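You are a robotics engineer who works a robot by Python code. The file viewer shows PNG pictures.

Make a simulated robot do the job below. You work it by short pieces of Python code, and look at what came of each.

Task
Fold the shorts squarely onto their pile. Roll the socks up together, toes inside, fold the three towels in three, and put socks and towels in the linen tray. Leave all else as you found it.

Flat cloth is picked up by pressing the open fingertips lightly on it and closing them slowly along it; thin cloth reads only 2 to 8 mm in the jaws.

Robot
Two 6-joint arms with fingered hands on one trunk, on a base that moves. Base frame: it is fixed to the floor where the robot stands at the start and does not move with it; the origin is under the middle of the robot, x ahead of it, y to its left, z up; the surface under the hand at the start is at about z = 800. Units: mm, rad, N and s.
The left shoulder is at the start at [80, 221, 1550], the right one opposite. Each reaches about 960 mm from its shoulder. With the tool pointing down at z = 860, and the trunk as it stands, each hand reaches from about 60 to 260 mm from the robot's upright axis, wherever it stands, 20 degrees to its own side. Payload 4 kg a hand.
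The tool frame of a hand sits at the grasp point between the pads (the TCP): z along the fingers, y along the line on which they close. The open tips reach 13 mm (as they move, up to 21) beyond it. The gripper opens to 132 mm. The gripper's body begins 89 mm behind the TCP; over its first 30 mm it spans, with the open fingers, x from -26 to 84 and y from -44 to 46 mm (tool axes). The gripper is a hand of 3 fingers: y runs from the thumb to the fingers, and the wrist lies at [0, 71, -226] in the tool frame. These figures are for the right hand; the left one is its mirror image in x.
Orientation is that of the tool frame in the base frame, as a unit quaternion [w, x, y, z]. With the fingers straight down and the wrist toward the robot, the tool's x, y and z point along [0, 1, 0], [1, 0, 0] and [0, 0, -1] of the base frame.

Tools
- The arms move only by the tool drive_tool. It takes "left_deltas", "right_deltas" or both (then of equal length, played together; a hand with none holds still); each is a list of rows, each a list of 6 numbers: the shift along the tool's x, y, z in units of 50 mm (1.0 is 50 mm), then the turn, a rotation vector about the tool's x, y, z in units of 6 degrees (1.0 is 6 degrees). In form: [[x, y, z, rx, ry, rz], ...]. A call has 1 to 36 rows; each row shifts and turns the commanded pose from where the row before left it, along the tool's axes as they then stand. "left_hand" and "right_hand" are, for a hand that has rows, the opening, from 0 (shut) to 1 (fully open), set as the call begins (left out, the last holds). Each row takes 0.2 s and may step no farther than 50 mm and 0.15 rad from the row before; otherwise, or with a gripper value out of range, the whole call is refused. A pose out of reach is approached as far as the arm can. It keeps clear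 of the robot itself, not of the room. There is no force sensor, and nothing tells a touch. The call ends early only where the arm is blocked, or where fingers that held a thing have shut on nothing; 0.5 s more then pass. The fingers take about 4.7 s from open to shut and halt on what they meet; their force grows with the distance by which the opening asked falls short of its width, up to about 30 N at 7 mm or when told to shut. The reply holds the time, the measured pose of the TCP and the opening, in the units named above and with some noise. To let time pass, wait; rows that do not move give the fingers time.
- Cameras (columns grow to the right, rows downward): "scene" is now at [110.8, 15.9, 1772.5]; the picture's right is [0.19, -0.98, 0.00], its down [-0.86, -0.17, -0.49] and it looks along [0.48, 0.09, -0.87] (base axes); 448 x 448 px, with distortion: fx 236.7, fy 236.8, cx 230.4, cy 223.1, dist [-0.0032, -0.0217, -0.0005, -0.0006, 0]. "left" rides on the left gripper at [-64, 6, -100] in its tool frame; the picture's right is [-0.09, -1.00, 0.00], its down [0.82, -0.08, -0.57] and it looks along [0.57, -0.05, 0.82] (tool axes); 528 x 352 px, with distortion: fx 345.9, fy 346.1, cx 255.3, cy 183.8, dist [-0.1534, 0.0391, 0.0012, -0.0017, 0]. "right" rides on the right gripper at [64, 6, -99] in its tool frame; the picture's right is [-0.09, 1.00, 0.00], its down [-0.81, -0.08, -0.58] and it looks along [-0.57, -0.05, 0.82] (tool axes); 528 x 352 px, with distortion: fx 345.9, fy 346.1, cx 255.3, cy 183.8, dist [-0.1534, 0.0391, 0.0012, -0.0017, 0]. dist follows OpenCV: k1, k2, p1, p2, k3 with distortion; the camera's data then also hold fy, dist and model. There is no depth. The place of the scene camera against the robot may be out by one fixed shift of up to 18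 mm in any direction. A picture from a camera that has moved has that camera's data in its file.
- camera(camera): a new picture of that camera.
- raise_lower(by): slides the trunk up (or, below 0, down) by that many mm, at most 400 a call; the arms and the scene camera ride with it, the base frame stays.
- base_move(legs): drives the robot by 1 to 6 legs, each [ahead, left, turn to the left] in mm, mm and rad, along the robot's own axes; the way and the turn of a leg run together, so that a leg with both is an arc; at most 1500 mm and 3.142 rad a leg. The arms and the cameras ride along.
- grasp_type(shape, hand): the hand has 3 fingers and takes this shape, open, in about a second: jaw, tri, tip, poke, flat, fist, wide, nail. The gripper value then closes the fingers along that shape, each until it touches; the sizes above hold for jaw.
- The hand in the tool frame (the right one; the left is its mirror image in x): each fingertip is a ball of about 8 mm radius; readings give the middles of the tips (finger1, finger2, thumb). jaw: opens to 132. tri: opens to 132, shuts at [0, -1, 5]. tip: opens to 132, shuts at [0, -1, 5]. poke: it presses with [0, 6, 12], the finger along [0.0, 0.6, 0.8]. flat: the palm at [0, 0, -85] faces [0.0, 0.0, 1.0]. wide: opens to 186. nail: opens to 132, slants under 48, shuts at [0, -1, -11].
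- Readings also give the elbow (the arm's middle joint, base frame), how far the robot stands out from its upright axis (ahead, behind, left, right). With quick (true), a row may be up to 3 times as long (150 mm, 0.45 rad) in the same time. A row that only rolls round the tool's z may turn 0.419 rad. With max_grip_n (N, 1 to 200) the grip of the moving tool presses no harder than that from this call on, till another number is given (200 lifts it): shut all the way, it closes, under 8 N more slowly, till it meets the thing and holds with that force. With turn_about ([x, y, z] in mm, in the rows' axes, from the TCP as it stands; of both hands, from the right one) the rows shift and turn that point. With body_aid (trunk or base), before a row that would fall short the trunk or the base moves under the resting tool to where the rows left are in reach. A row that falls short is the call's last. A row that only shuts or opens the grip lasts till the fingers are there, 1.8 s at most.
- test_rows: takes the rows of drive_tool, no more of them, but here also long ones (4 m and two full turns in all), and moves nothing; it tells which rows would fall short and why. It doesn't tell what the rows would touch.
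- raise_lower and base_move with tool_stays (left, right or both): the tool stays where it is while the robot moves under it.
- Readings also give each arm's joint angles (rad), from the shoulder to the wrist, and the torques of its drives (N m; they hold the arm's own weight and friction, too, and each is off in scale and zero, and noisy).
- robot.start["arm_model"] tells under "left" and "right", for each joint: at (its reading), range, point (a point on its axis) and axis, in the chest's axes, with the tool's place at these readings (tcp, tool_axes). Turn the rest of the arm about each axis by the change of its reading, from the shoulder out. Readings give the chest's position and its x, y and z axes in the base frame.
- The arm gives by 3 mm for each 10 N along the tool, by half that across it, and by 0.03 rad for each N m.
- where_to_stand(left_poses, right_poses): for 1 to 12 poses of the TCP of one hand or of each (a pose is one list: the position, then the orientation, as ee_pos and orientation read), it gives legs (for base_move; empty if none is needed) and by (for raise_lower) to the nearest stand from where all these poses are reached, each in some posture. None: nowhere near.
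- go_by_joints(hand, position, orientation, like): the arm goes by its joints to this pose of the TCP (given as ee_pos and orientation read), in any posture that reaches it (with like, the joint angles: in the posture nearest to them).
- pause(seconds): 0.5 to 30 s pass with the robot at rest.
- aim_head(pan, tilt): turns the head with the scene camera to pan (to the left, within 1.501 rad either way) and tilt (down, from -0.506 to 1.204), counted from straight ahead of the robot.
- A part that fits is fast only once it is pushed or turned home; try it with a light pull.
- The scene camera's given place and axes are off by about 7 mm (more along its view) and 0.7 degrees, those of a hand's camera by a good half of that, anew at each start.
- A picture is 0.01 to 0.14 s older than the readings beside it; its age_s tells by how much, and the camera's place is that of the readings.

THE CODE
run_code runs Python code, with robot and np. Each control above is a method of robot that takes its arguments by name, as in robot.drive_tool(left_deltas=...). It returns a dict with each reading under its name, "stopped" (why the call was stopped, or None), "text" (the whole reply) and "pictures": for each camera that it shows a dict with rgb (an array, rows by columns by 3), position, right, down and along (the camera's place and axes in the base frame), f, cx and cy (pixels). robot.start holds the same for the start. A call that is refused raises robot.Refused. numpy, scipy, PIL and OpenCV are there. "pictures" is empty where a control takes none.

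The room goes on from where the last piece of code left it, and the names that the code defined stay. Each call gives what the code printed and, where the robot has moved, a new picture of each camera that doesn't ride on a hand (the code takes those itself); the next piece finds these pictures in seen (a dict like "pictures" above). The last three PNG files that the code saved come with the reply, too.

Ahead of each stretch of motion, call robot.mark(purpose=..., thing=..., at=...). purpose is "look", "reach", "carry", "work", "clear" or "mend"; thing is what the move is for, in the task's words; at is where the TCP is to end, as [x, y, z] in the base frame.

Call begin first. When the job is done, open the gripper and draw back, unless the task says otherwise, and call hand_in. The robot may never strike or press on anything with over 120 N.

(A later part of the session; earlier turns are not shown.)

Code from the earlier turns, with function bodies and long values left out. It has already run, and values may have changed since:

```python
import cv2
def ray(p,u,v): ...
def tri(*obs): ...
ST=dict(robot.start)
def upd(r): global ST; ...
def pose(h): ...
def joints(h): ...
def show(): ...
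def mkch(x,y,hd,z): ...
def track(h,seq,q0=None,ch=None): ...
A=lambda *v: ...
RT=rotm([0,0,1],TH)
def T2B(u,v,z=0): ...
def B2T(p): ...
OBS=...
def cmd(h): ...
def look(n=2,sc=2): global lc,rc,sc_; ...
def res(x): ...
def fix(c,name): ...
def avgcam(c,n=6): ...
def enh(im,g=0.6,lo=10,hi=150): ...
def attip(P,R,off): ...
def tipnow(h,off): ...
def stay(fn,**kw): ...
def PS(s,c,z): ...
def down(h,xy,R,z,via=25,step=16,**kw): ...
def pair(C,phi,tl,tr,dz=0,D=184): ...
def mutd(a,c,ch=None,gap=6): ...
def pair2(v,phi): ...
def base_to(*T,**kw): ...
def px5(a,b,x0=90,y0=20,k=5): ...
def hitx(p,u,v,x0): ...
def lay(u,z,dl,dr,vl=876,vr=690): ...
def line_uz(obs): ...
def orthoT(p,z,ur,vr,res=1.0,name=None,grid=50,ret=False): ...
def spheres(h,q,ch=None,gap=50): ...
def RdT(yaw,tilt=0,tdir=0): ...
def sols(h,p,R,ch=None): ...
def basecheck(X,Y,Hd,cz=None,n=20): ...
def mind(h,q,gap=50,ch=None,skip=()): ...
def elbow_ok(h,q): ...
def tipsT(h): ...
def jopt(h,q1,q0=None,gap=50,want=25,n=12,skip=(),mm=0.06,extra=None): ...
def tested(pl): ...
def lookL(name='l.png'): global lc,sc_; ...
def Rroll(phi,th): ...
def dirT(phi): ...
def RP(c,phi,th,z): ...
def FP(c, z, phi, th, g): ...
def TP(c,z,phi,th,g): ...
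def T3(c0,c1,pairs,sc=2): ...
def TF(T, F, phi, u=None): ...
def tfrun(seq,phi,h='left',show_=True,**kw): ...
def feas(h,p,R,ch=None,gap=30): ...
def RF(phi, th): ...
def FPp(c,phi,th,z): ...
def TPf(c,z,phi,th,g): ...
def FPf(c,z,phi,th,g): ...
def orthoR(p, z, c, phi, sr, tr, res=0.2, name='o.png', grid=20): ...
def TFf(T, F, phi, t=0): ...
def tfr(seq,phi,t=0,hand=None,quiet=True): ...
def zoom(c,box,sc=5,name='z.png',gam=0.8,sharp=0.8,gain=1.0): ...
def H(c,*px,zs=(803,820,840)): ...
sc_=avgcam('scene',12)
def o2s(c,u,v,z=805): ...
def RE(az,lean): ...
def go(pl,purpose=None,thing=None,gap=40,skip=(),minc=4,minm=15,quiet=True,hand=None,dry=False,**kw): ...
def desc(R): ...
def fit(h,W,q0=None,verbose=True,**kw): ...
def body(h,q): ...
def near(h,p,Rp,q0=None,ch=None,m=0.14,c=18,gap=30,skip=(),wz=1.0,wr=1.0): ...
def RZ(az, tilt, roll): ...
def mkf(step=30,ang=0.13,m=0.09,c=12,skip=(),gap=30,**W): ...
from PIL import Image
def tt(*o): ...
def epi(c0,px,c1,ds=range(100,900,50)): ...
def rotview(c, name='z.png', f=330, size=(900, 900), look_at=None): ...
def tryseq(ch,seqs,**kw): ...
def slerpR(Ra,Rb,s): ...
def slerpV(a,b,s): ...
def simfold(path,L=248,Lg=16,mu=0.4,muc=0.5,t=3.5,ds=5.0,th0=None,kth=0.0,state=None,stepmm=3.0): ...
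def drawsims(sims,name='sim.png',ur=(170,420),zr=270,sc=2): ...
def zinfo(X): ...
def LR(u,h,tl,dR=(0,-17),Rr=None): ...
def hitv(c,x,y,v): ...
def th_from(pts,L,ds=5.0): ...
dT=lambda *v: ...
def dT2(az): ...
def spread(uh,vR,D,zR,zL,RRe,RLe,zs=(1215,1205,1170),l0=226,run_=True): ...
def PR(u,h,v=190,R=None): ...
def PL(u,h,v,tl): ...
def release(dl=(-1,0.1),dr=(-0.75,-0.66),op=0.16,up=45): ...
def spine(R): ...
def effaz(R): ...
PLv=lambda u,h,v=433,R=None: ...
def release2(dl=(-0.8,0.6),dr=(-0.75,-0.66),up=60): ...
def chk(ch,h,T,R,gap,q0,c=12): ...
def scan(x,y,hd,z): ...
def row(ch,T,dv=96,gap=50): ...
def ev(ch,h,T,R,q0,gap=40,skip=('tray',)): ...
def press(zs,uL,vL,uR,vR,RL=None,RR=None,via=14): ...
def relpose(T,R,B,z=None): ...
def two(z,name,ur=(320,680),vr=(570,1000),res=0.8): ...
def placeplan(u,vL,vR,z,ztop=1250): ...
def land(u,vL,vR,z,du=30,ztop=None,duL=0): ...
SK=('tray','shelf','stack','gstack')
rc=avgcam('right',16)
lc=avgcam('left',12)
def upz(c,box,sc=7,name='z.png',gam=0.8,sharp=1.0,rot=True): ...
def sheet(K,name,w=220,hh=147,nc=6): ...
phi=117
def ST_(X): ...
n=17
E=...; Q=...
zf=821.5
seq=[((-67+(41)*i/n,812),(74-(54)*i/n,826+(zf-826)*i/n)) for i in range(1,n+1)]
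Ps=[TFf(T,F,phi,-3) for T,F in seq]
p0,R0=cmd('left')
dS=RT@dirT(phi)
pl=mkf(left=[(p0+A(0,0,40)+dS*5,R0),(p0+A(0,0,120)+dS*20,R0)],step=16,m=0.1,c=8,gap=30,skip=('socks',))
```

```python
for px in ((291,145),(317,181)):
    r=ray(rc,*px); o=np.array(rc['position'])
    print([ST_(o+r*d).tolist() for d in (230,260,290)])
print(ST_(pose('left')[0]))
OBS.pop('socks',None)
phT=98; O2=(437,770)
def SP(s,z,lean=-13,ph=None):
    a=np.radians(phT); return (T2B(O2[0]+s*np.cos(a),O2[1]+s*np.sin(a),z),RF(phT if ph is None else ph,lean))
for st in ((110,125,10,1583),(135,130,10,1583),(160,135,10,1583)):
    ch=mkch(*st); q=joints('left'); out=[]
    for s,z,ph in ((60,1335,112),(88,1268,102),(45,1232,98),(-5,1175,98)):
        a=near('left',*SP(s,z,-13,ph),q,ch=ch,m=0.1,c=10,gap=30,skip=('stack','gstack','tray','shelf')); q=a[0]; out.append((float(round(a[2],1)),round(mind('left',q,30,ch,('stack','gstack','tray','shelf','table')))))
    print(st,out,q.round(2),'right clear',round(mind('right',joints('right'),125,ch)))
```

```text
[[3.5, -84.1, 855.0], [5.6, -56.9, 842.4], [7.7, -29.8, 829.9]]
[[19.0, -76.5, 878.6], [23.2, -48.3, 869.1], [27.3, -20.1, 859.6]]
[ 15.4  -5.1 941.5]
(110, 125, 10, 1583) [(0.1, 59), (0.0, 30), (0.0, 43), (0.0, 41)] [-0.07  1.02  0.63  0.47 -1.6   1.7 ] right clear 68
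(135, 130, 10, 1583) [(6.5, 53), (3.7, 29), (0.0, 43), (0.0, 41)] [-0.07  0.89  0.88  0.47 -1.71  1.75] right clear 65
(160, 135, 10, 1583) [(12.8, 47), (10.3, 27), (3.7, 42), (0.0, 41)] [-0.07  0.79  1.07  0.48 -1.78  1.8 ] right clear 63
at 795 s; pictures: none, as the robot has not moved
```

```python
B4=(111,125,10); B4c=(118,127,10)
robot.mark(purpose='carry',thing='socks',at=[float(x) for x in SP(60,1338)[0]])
upd(robot.raise_lower(by=93)); print(ST['chest position'])
pc,Rc4=SP(60,1340,-13,112); pL,RL_=relpose(B2T(pc),Rc4,B4c); print(B2T(pL),desc(RL_))
pl=mkf(left=[(pL,RL_)],step=28,m=0.09,c=12,gap=30)
go(pl,'carry','socks',gap=30)
basecheck(*B4c); print(ST['left_finger_gap'])
```

```text
[243.9, -71.2, 1583.1]
[ 592.62  435.51 1338.33] z az 98 tilt 13 | y az 98 el 13
left n15 err 0.000 margin 0.10 clear 113@1
  mutual (135, 'fore', 'wrist', 0)
left {'lwall': (63, 'wrist', np.float64(1.0))}
right {'shelf': (67, 'hand4', np.float64(1.0))}
19.7
at 801 s; pictures: scene
```

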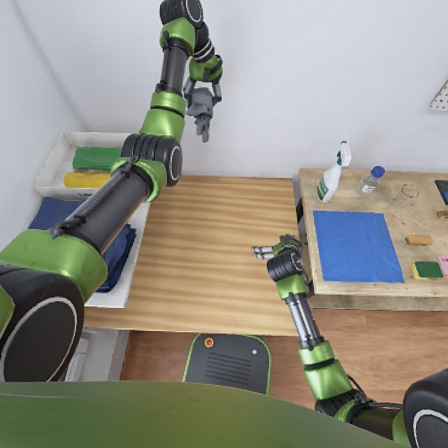

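```python
r=base_to(B4); show(); print(B2T(pose('left')[0]),B2T(pose('right')[0]))
look(1); zoom(sc_,(110,20,260,200),5,'z1.png')
```

```text
t 803.9 stopped None base [115.5, 120.6, 0.171] chest [117.4, 121.5, 1583.1]
left [816.1, 460.9, 1339.4] gap 19.7 q [ 0.02  1.07  1.04  0.49 -1.93  2.04] tau [-0.31 25.11  7.85  0.27  0.11  0.04]
right [611.1, 124.2, 1004.9] gap 125.5 q [-0.43 -0.26  1.87 -0.71 -0.99 -1.33] tau [ 0.85  5.59  9.01 -0.49  0.33  0.54]
[ 426.08  815.45 1339.4 ] [ 199.22  493.08 1004.9 ]
at 805 s; pictures: scene, hands.png, z1.png
```

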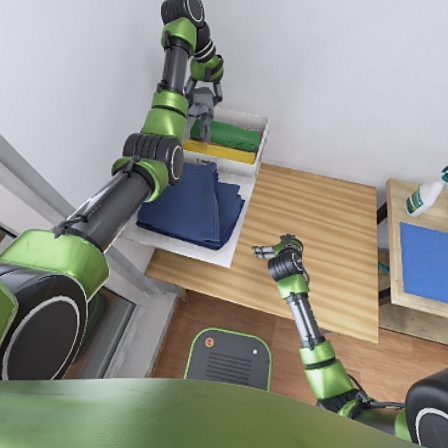

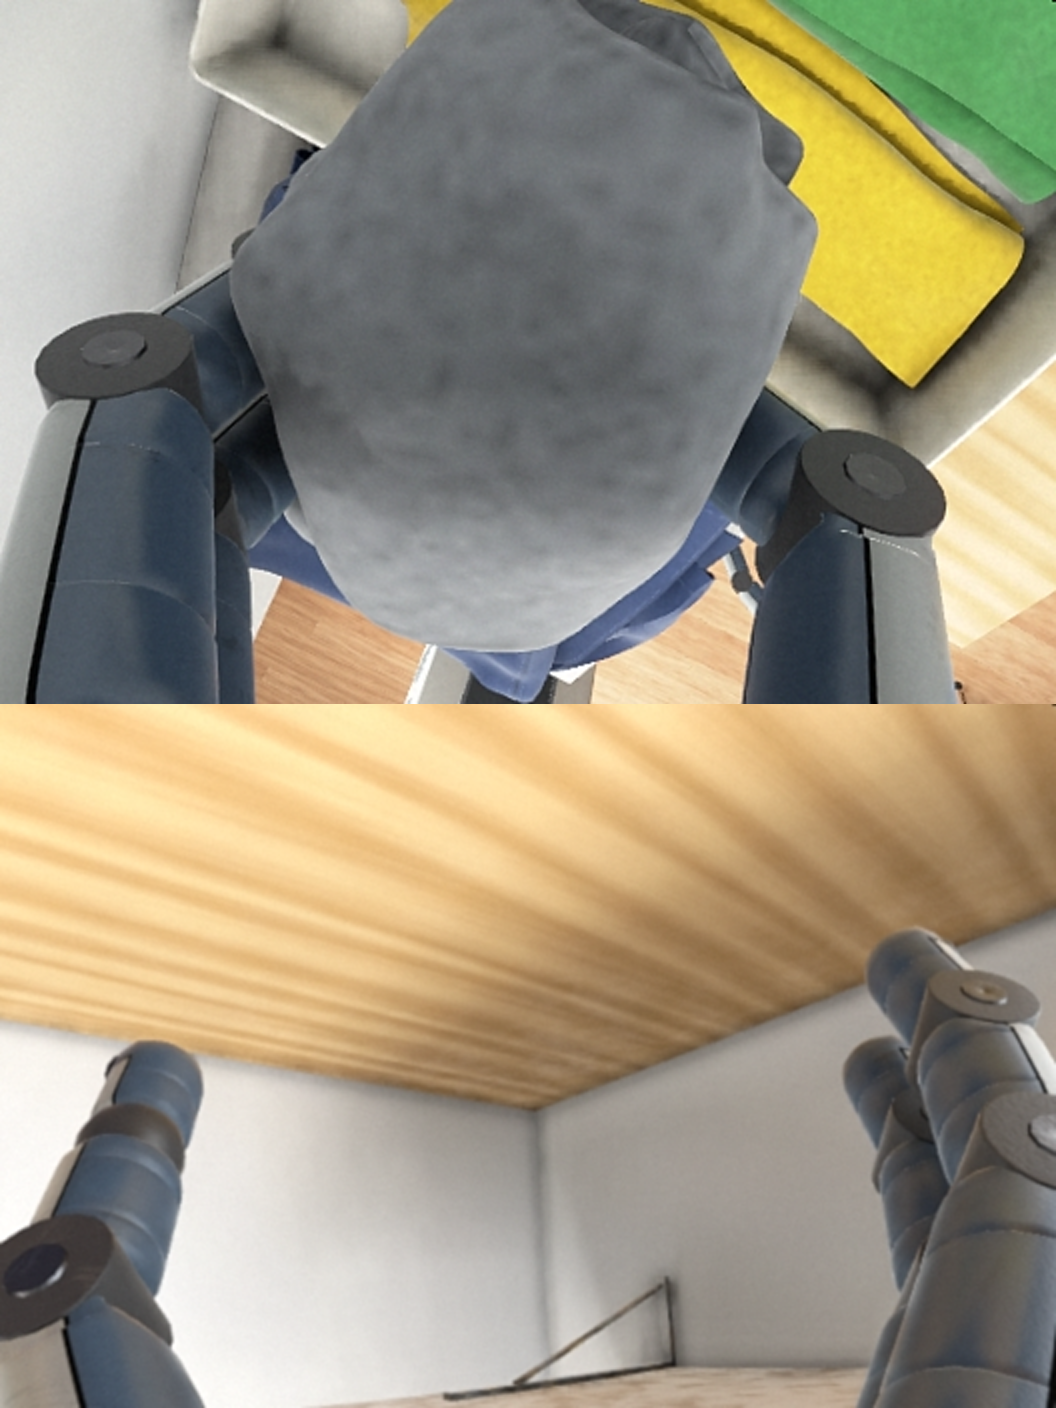

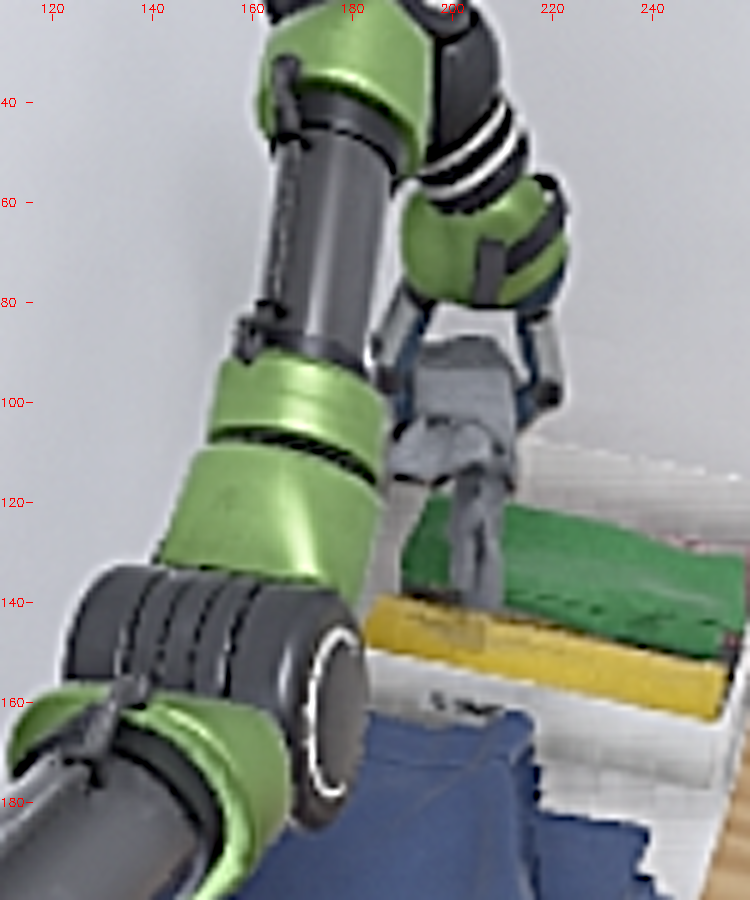

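```python
a=orthoT(lc,1200,(340,560),(590,990),0.5); b=orthoT(lc,1155,(340,560),(590,990),0.5)
Image.fromarray(np.vstack([a,b])).save('o1.png')
phT=96; O2=(443,770)
W=[SP(80,1305,-13,103),SP(92,1274,-13,97),SP(76,1257),SP(48,1235),SP(20,1209),SP(0,1186,-11),SP(-5,1177,-9)]
pl=mkf(left=W,step=13,m=0.08,c=8,gap=25,skip=SK)
go(pl,gap=25,skip=SK,dry=True)
print([desc(pl['left'][i][1]) for i in (0,3,6,-1)])
```

```text
left n18 err 0.000 margin 0.10 clear 27@6
  mutual (267, 'elbow', 'wrist', 16)
['z az 111 tilt 13 | y az 111 el 13', 'z az 103 tilt 13 | y az 103 el 13', 'z az 97 tilt 13 | y az 97 el 13', 'z az 96 tilt 9 | y az 96 el 9']
at 805 s; pictures: scene, o1.png
```

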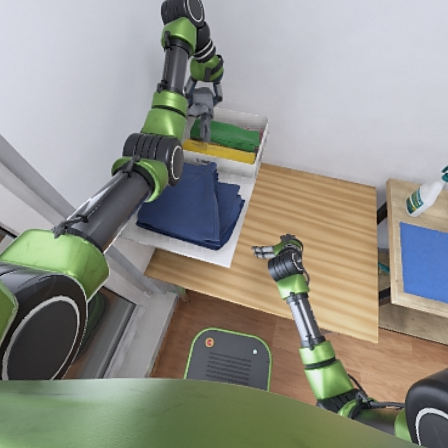

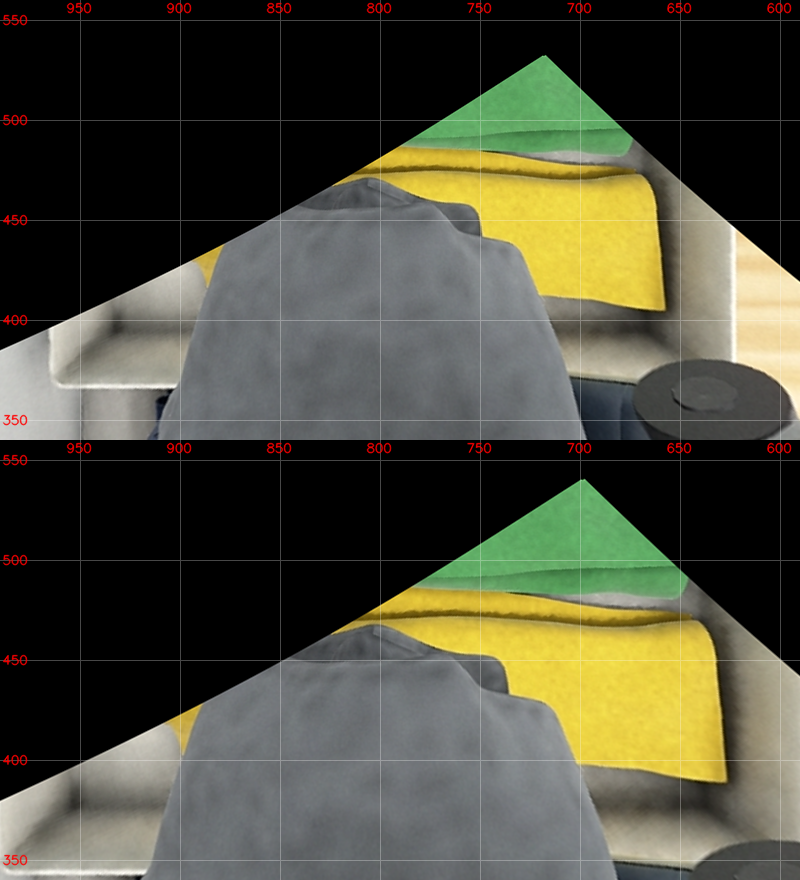

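```python
O2=(438,768)
W=[SP(80,1305,-13,103),SP(92,1274,-13,97),SP(76,1257),SP(48,1235),SP(20,1209),SP(0,1186,-11),SP(-5,1177,-9)]
pl=mkf(left=W,step=12,m=0.08,c=8,gap=25,skip=SK)
go(pl,'carry','socks',gap=25,skip=SK)
print(B2T(pose('left')[0]),ST['left_finger_gap'],tipsT('left').tolist())
look(2); zoom(sc_,(160,80,270,180),9,'z1.png')
```

```text
left n20 err 0.000 margin 0.09 clear 28@6
  mutual (260, 'elbow', 'wrist', 18)
[ 435.98  760.88 1178.9 ] 19.7 [[446.1, 781.4, 1176.8], [422.2, 776.8, 1176.0], [437.9, 742.2, 1172.3]]
at 810 s; pictures: scene, hands.png, z1.png
```

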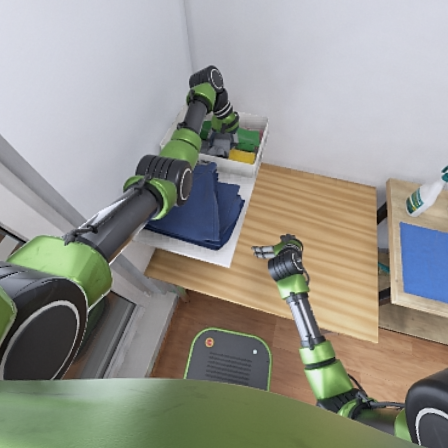

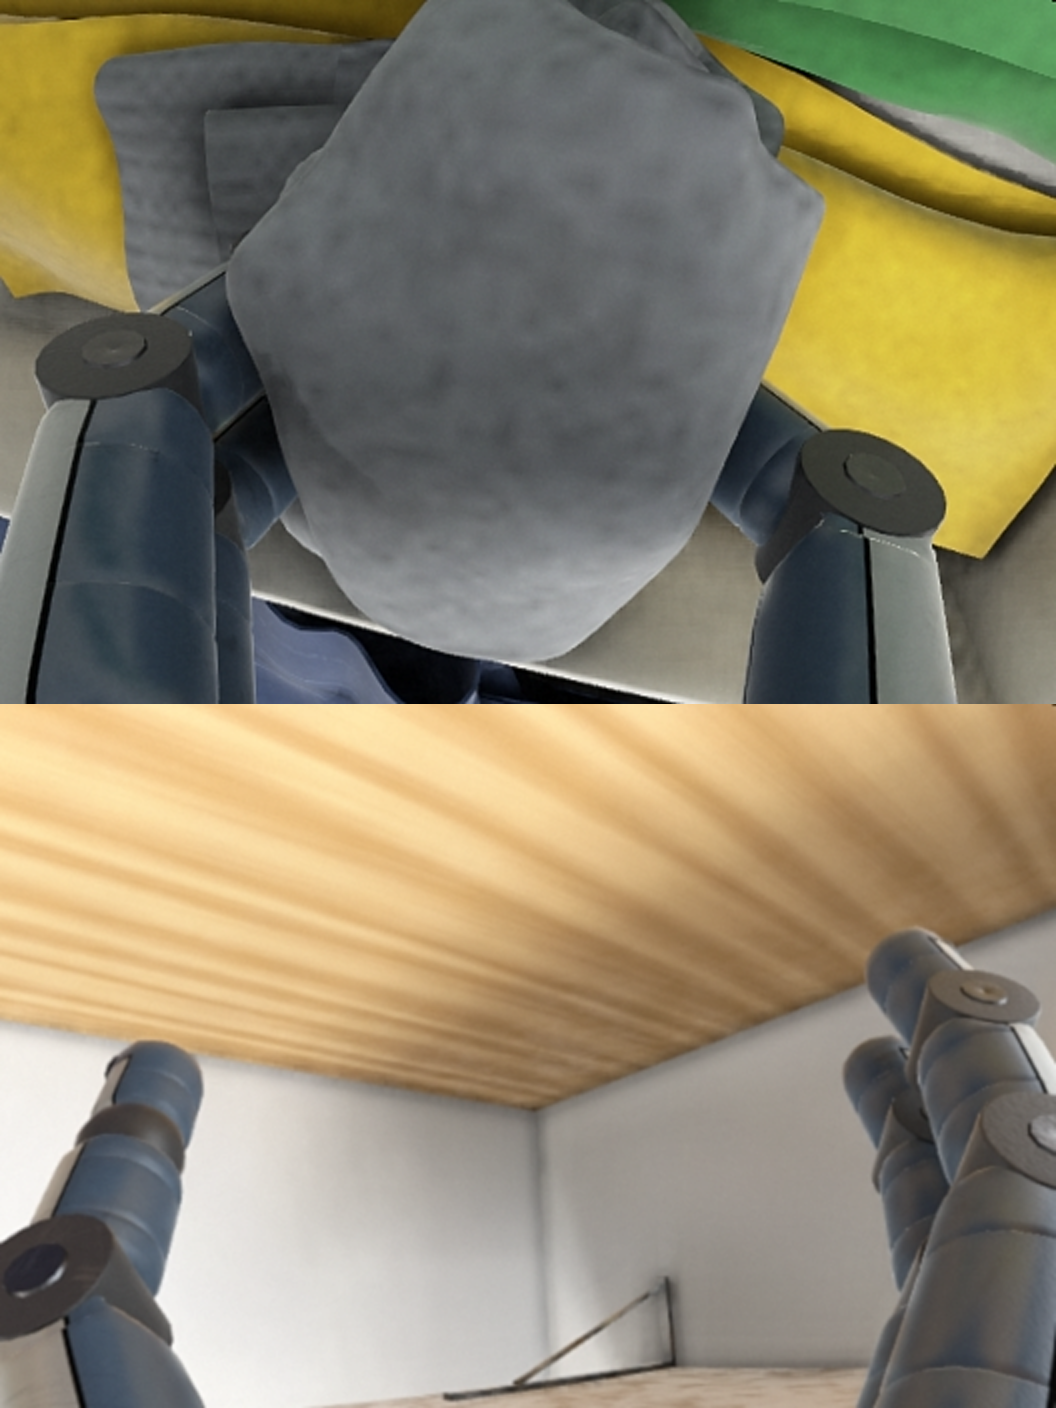

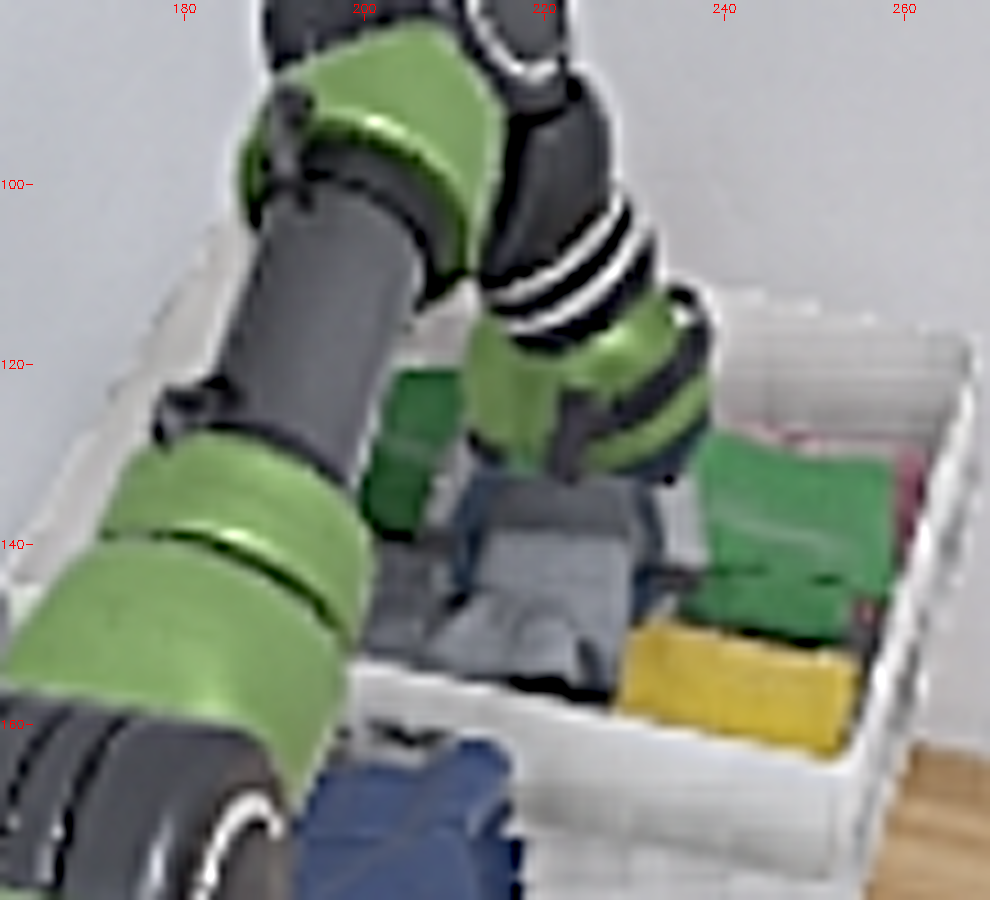

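```python
orthoT(lc,1160,(360,510),(620,920),0.3,'o1.png',grid=20)
for ln in (0,10,20,25):
    a=near('left',*SP(20,1178,ln),m=0.08,c=8,gap=60,skip=SK); print(ln,round(a[2],1),a[0].round(2),round(mind('left',a[0],60,None,SK+('table',))))
```

```text
0 0.0 [ 0.06  0.99  0.69  0.7  -1.68  1.59] 36
10 0.1 [ 0.11  1.01  0.59  0.87 -1.67  1.52] 15
20 7.8 [ 0.13  0.99  0.62  0.91 -1.67  1.52] 8
25 12.8 [ 0.13  0.97  0.66  0.92 -1.67  1.53] 8
at 810 s; pictures: o1.png
```

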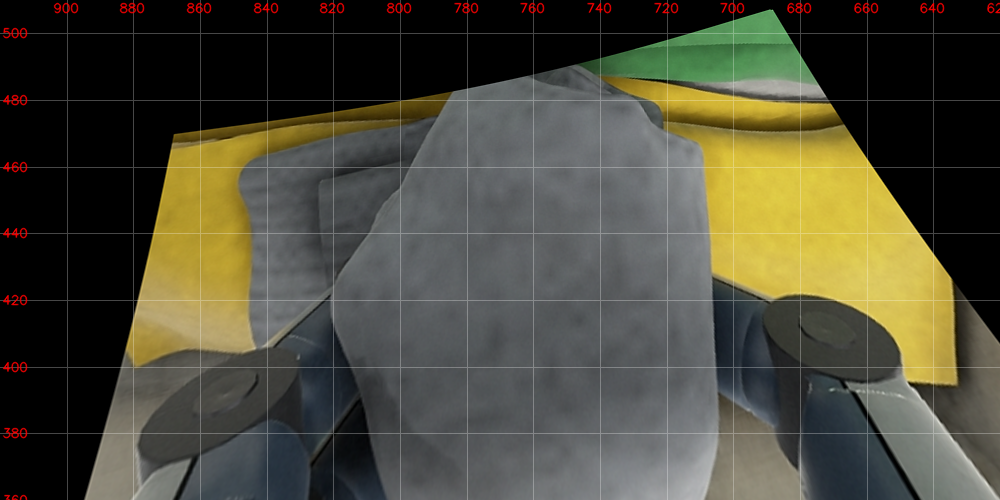

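```python
pl=mkf(left=[SP(8,1178,-4),SP(21,1178,3)],step=7,m=0.08,c=8,gap=25,skip=SK)
go(pl,'carry','socks',gap=25,skip=SK)
n=15
W=[SP(21+4*i/n,1178+12*min(1,i/8),3-3*i/n) for i in range(1,n+1)]+[SP(25,z,0) for z in (1198,1212,1232)]+[SP(25,1256,-2,99),SP(25,1280,-4,102),SP(25,1296,-5,105)]
pl={'left':W}
go(pl,'clear','socks',gap=110,skip=SK,left_hand=0.85)
print(B2T(pose('left')[0]),ST['left_finger_gap'])
look(4); zoom(sc_,(160,80,270,180),9,'z1.png')
```

```text
left n5 err 0.000 margin 0.33 clear 36@4
  mutual (265, 'elbow', 'wrist', 0)
left n21 err 0.000 margin 0.17 clear 34@0
  mutual (289, 'elbow', 'wrist', 14)
[ 431.79  791.32 1298.  ] 112.2
at 816 s; pictures: scene, hands.png, z1.png
```

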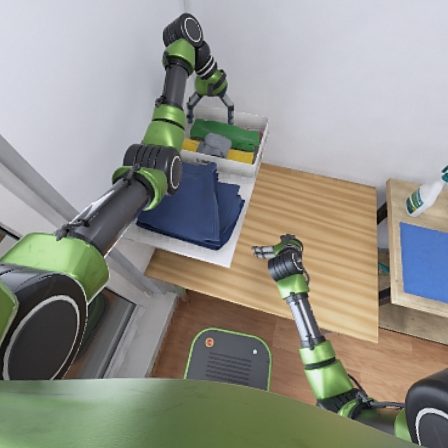

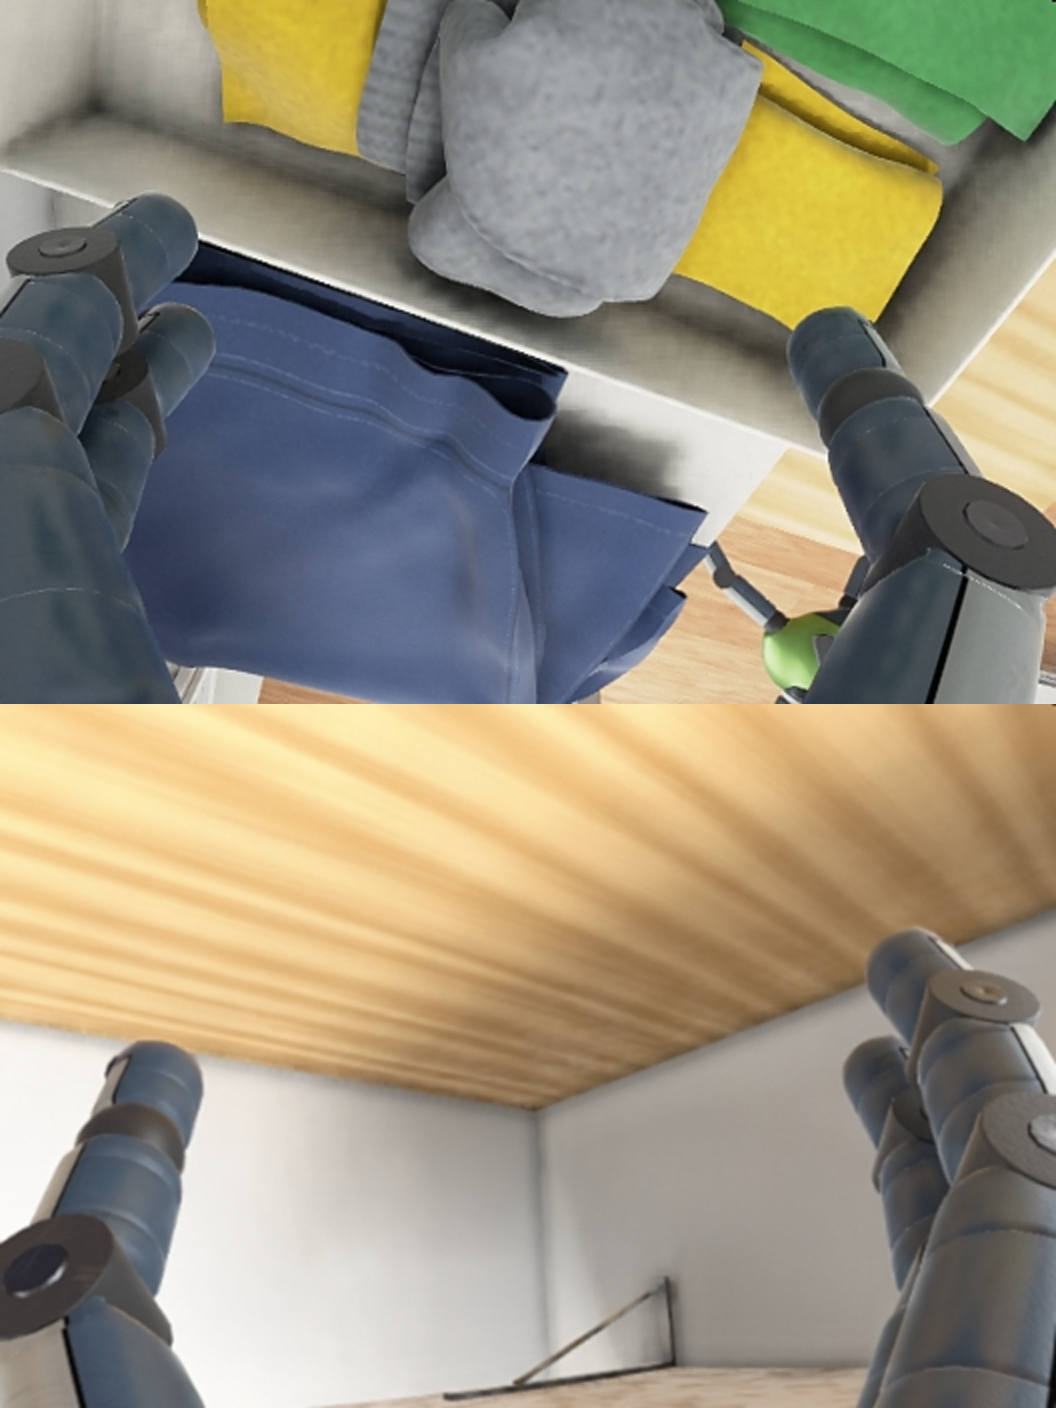

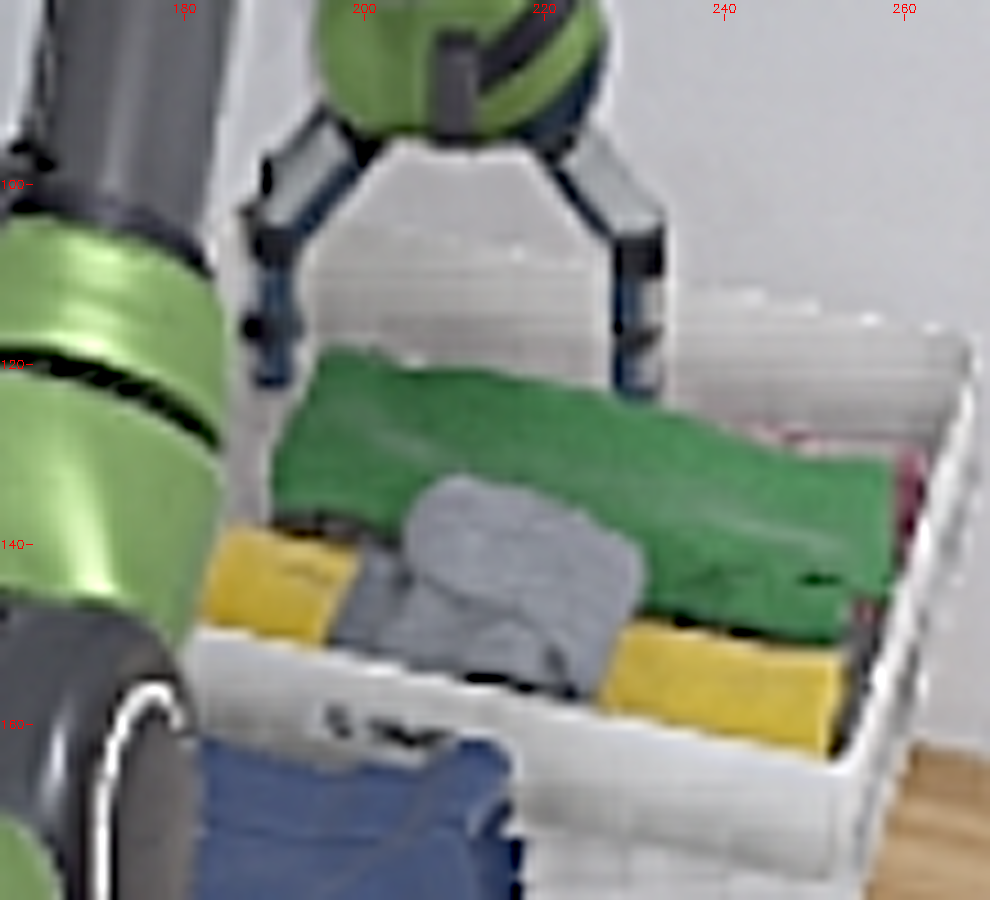

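```python
a=orthoT(lc,1162,(350,510),(620,920),0.3,grid=20); b=orthoT(lc,1190,(350,510),(620,920),0.3,grid=20)
Image.fromarray(np.vstack([a,b])).save('o1.png')
orthoT(sc_,1205,(20,400),(560,990),0.5,'o2.png')
for nm,pl_,ps in (('ear',(205,117),(204,151.5)),('cuff near corner',(178,76),(196,151)),('rear top far',(381,32),(231,144)),('front top',(232,3),(209,133))):
    X,e=tri((lc,*pl_),(sc_,*ps)); print(nm,B2T(X).round(0),e)
```

```text
ear [ 393.  811. 1193.] [6.6, 6.6]
cuff near corner [ 405.  843. 1175.] [1.7, 1.7]
rear top far [ 479.  731. 1170.] [1.4, 1.4]
front top [ 468.  815. 1211.] [5.6, 5.6]
at 816 s; pictures: o1.png, o2.png
```

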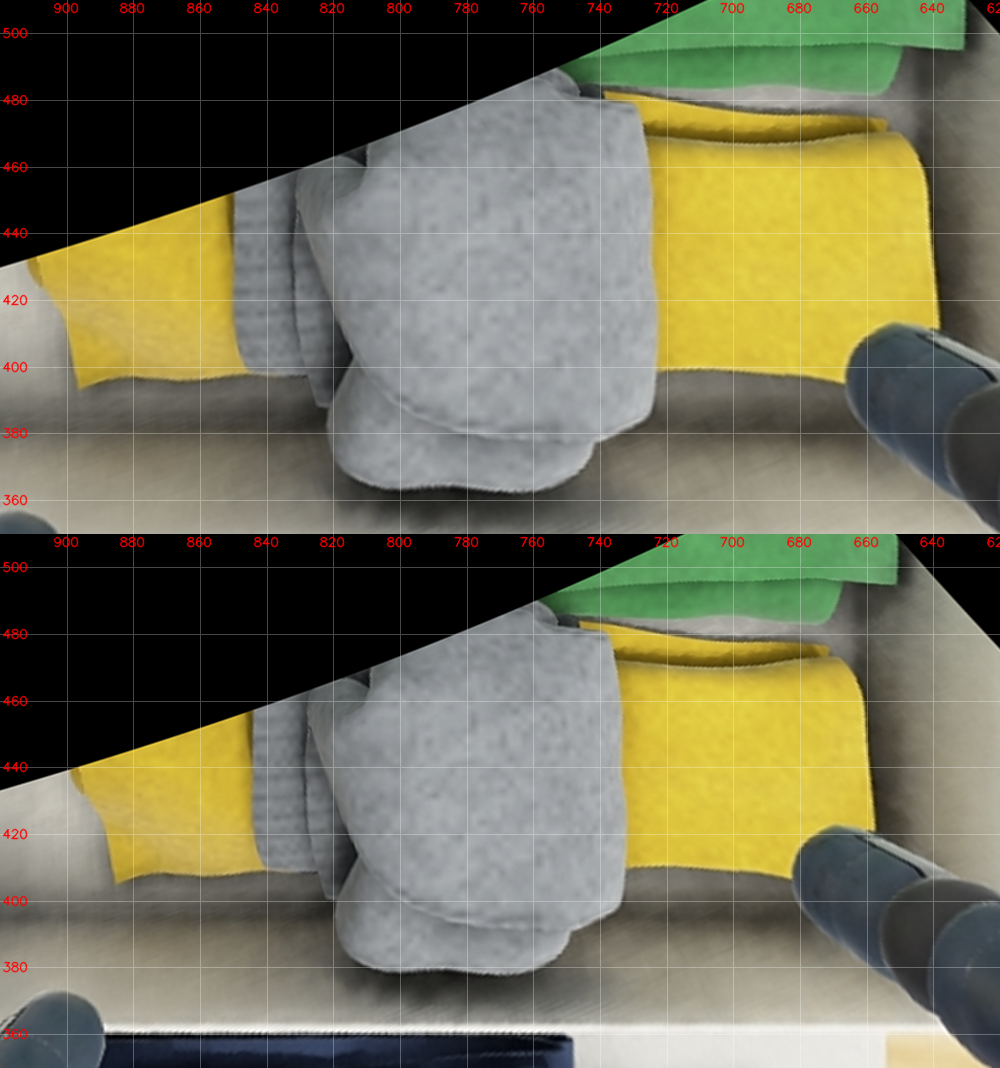

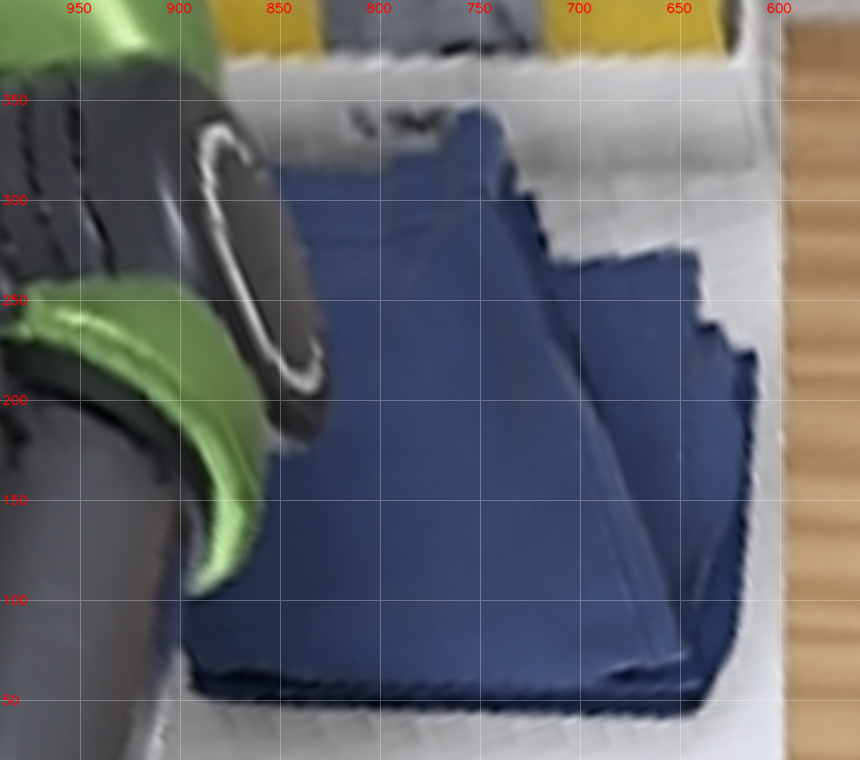

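```python
Rk=RF(105,-6)
W=[(T2B(435,765,1270),Rk),(T2B(437,748,1235),Rk),(T2B(437,747,1201),Rk)]
pl=mkf(left=W,step=7.5,m=0.08,c=8,gap=60,skip=SK)
go(pl,'reach','socks',gap=60,skip=SK,left_hand=0.12)
print(B2T(pose('left')[0]),ST['left_finger_gap'],tipsT('left').tolist())
look(2); zoom(sc_,(160,80,270,180),9,'z1.png')
```

```text
left n16 err 0.000 margin 0.17 clear 33@15
  mutual (251, 'elbow', 'wrist', 15)
[ 434.4   744.55 1202.8 ] 16.3 [[441.4, 763.5, 1199.1], [418.6, 757.9, 1199.4], [438.7, 728.3, 1197.3]]
at 824 s; pictures: scene, hands.png, z1.png
```

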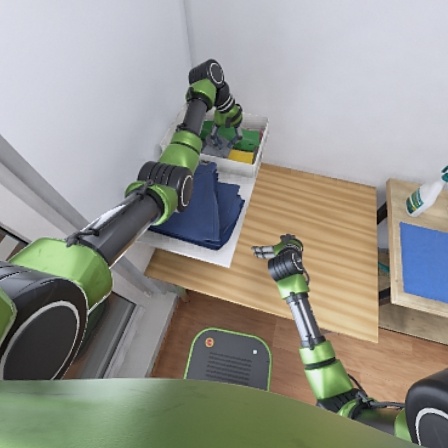

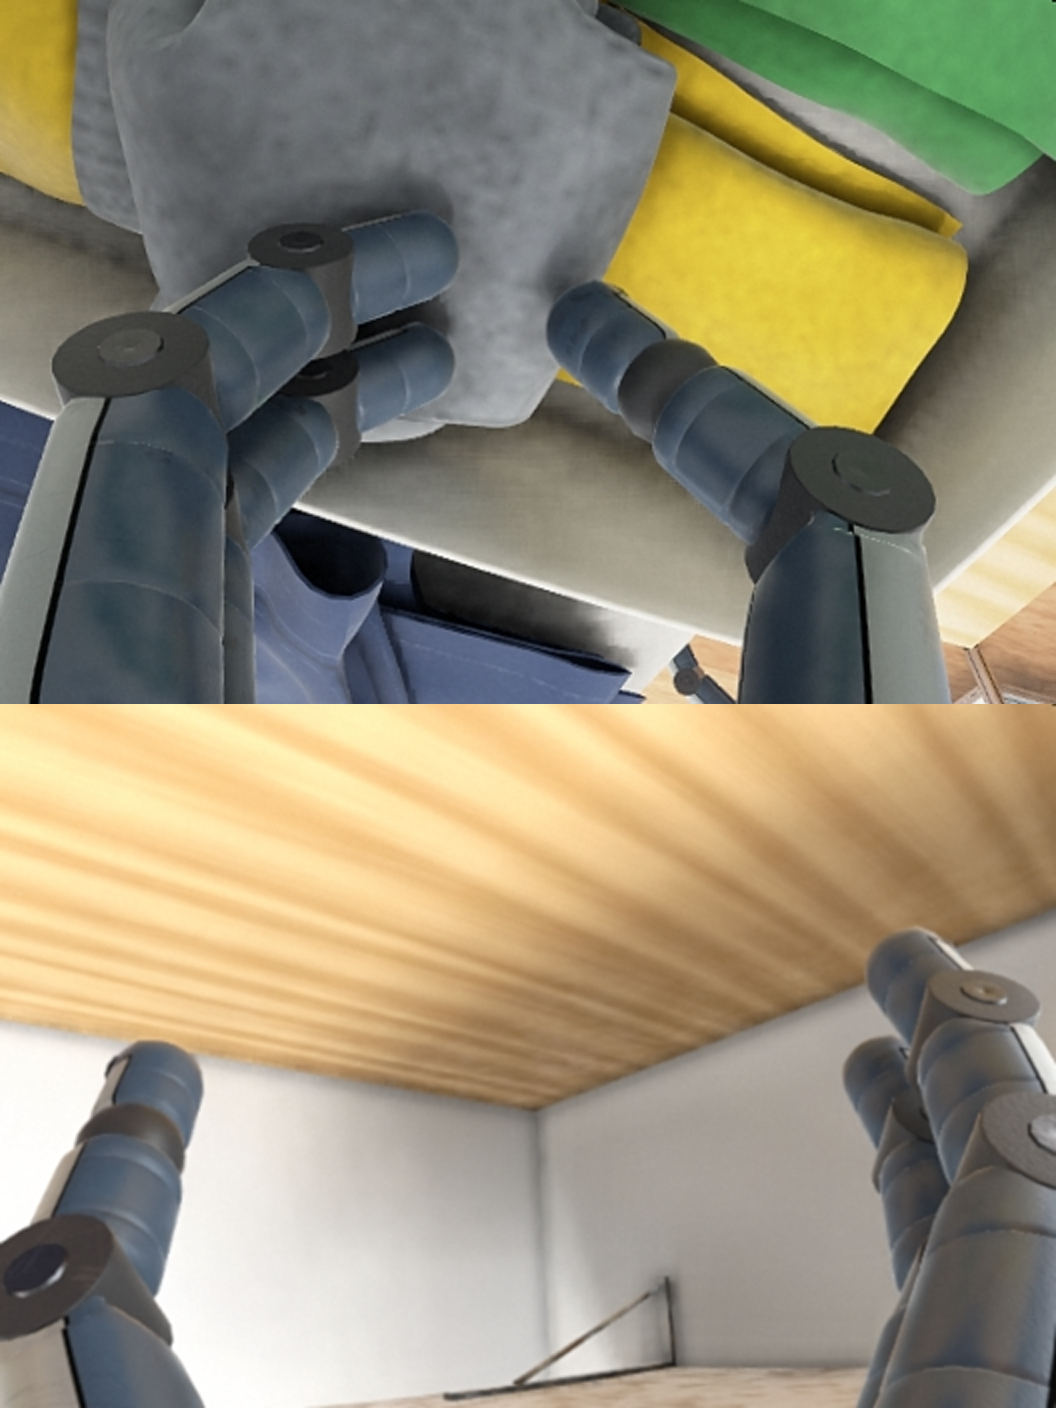

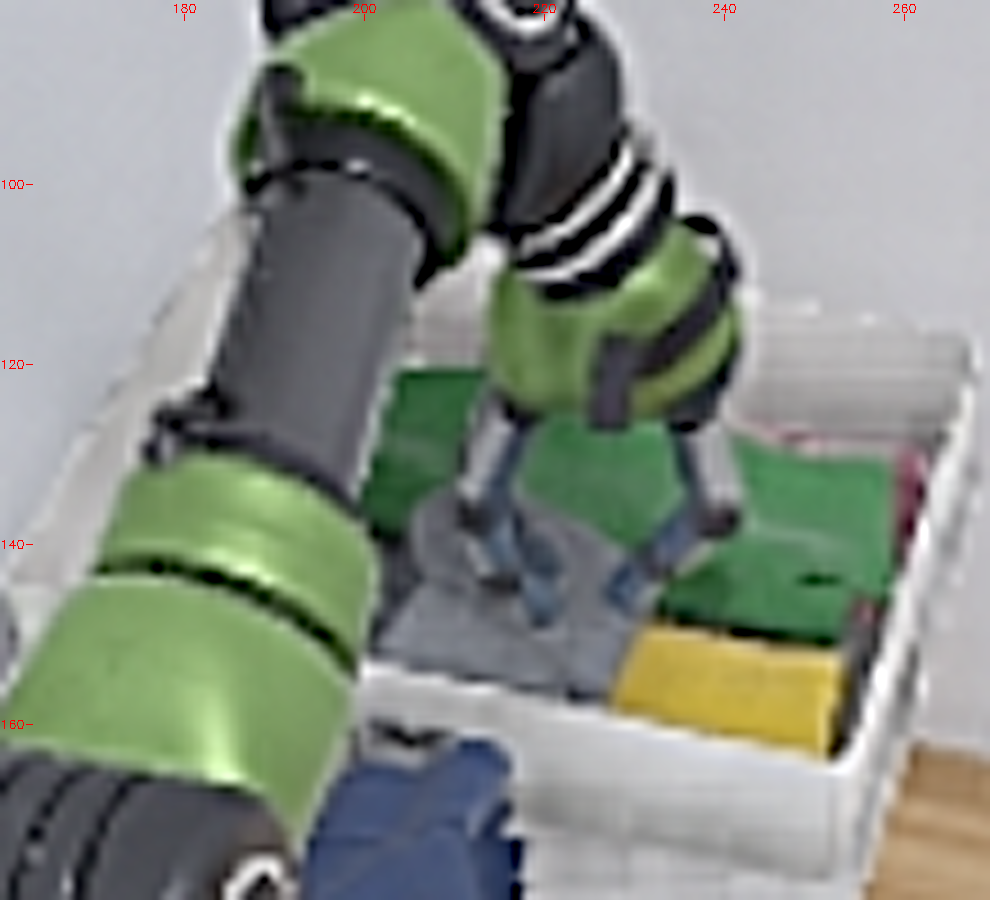

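```python
W=[(T2B(440,770,1200),Rk),(T2B(444,797,1200),Rk)]
pl=mkf(left=W,step=7,m=0.08,c=8,gap=20,skip=SK)
go(pl,'work','socks',gap=20,skip=SK)
print(B2T(pose('left')[0]))
lc=avgcam('left',2); sc_=avgcam('scene',5)
Image.fromarray(cv2.resize(lc['rgb'],None,fx=2,fy=2,interpolation=cv2.INTER_CUBIC)).save('l.png'); zoom(sc_,(160,80,270,180),9,'z1.png')
orthoT(lc,1165,(350,510),(620,920),0.3,'o1.png',grid=20);
```

```text
left n9 err 0.000 margin 0.36 clear 39@0
  mutual (252, 'elbow', 'wrist', 0)
[ 441.17  795.21 1201.8 ]
at 829 s; pictures: scene, l.png, z1.png, o1.png
```

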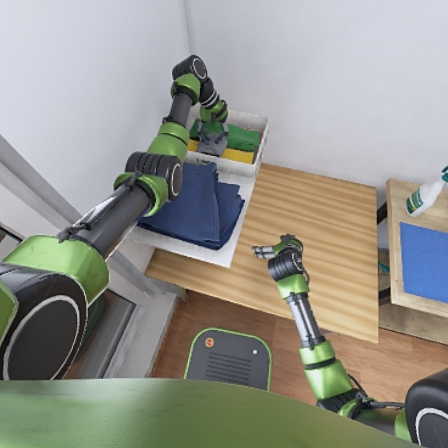

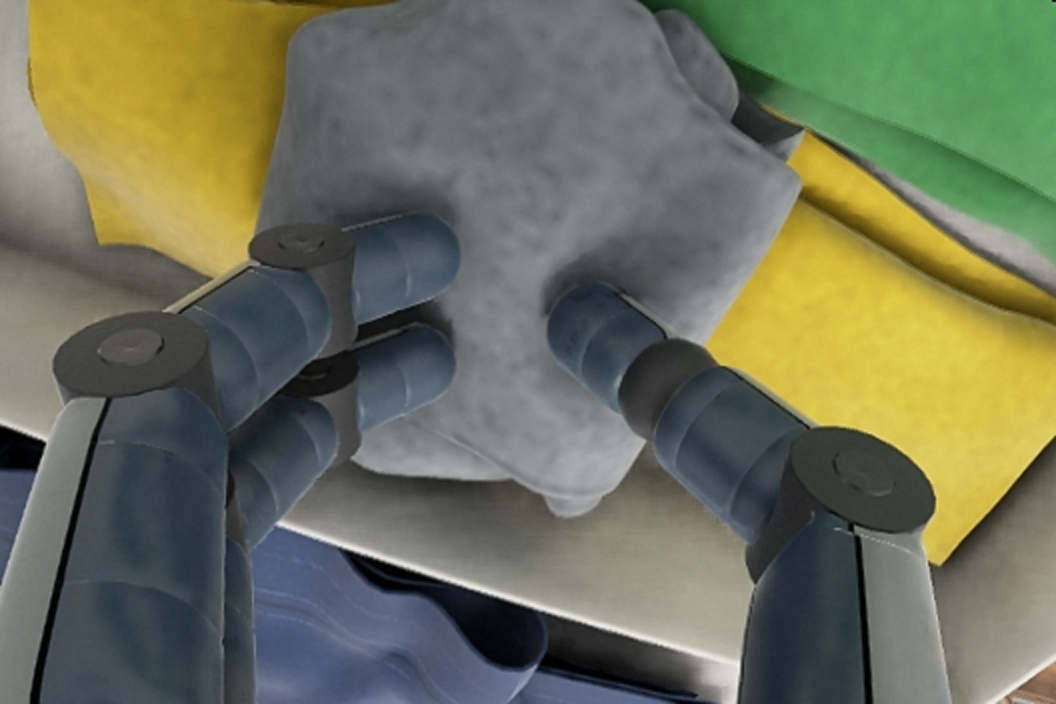

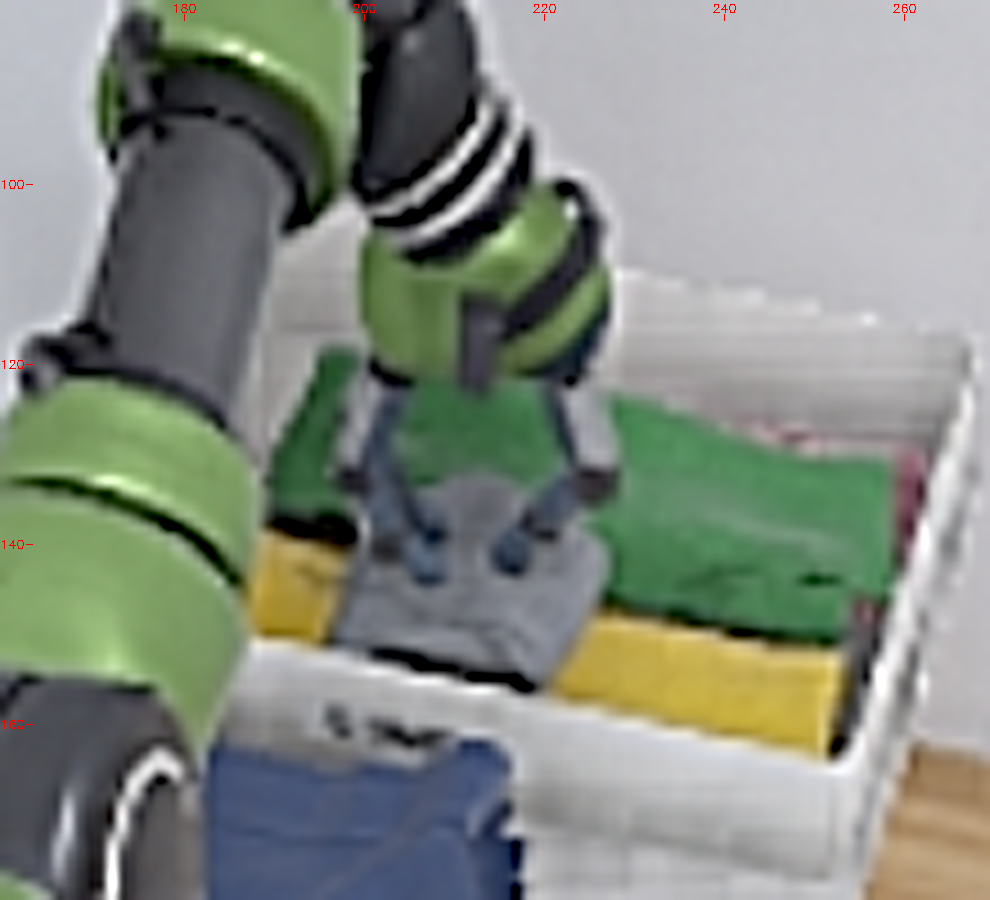

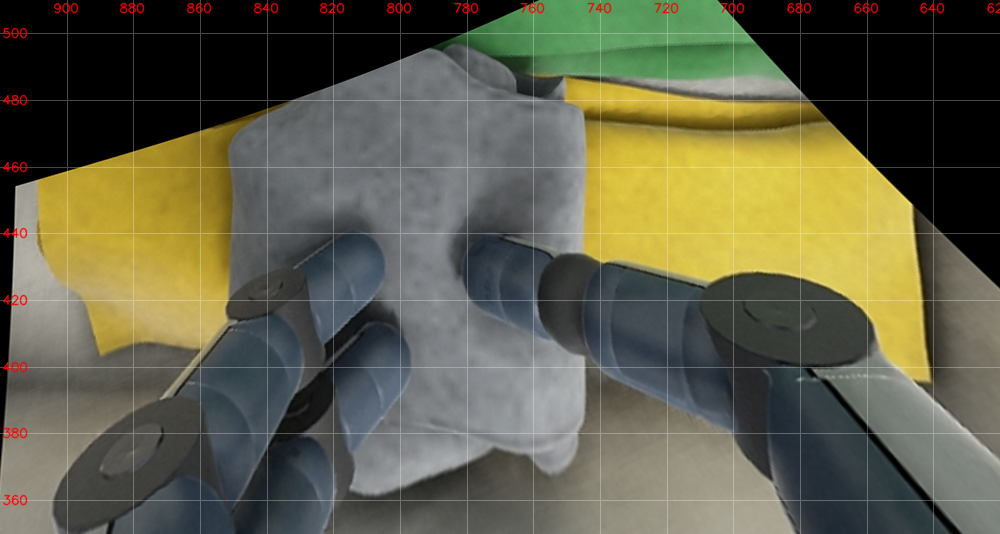

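```python
pl=mkf(left=[(T2B(445,813,1200),Rk)],step=7,m=0.08,c=8,gap=20,skip=SK)
go(pl,'work','socks',gap=20,skip=SK)
W=[(T2B(445,815,1222),Rk),(T2B(450,805,1262),Rk),(T2B(470,795,1300),RF(110,-6))]
pl=mkf(left=W,step=12,m=0.08,c=8,gap=70,skip=SK)
go(pl,'clear','socks',gap=70,skip=SK,left_hand=0.6)
lc=avgcam('left',4); sc_=avgcam('scene',8)
Image.fromarray(cv2.resize(lc['rgb'],None,fx=2,fy=2,interpolation=cv2.INTER_CUBIC)).save('l.png'); zoom(sc_,(160,80,270,180),9,'z1.png')
orthoT(lc,1178,(350,540),(620,940),0.3,'o1.png',grid=20);
```

```text
left n4 err 0.000 margin 0.36 clear 46@0
  mutual (284, 'elbow', 'wrist', 0)
left n11 err 0.000 margin 0.27 clear 40@0
  mutual (294, 'elbow', 'wrist', 0)
at 835 s; pictures: scene, l.png, z1.png, o1.png
```

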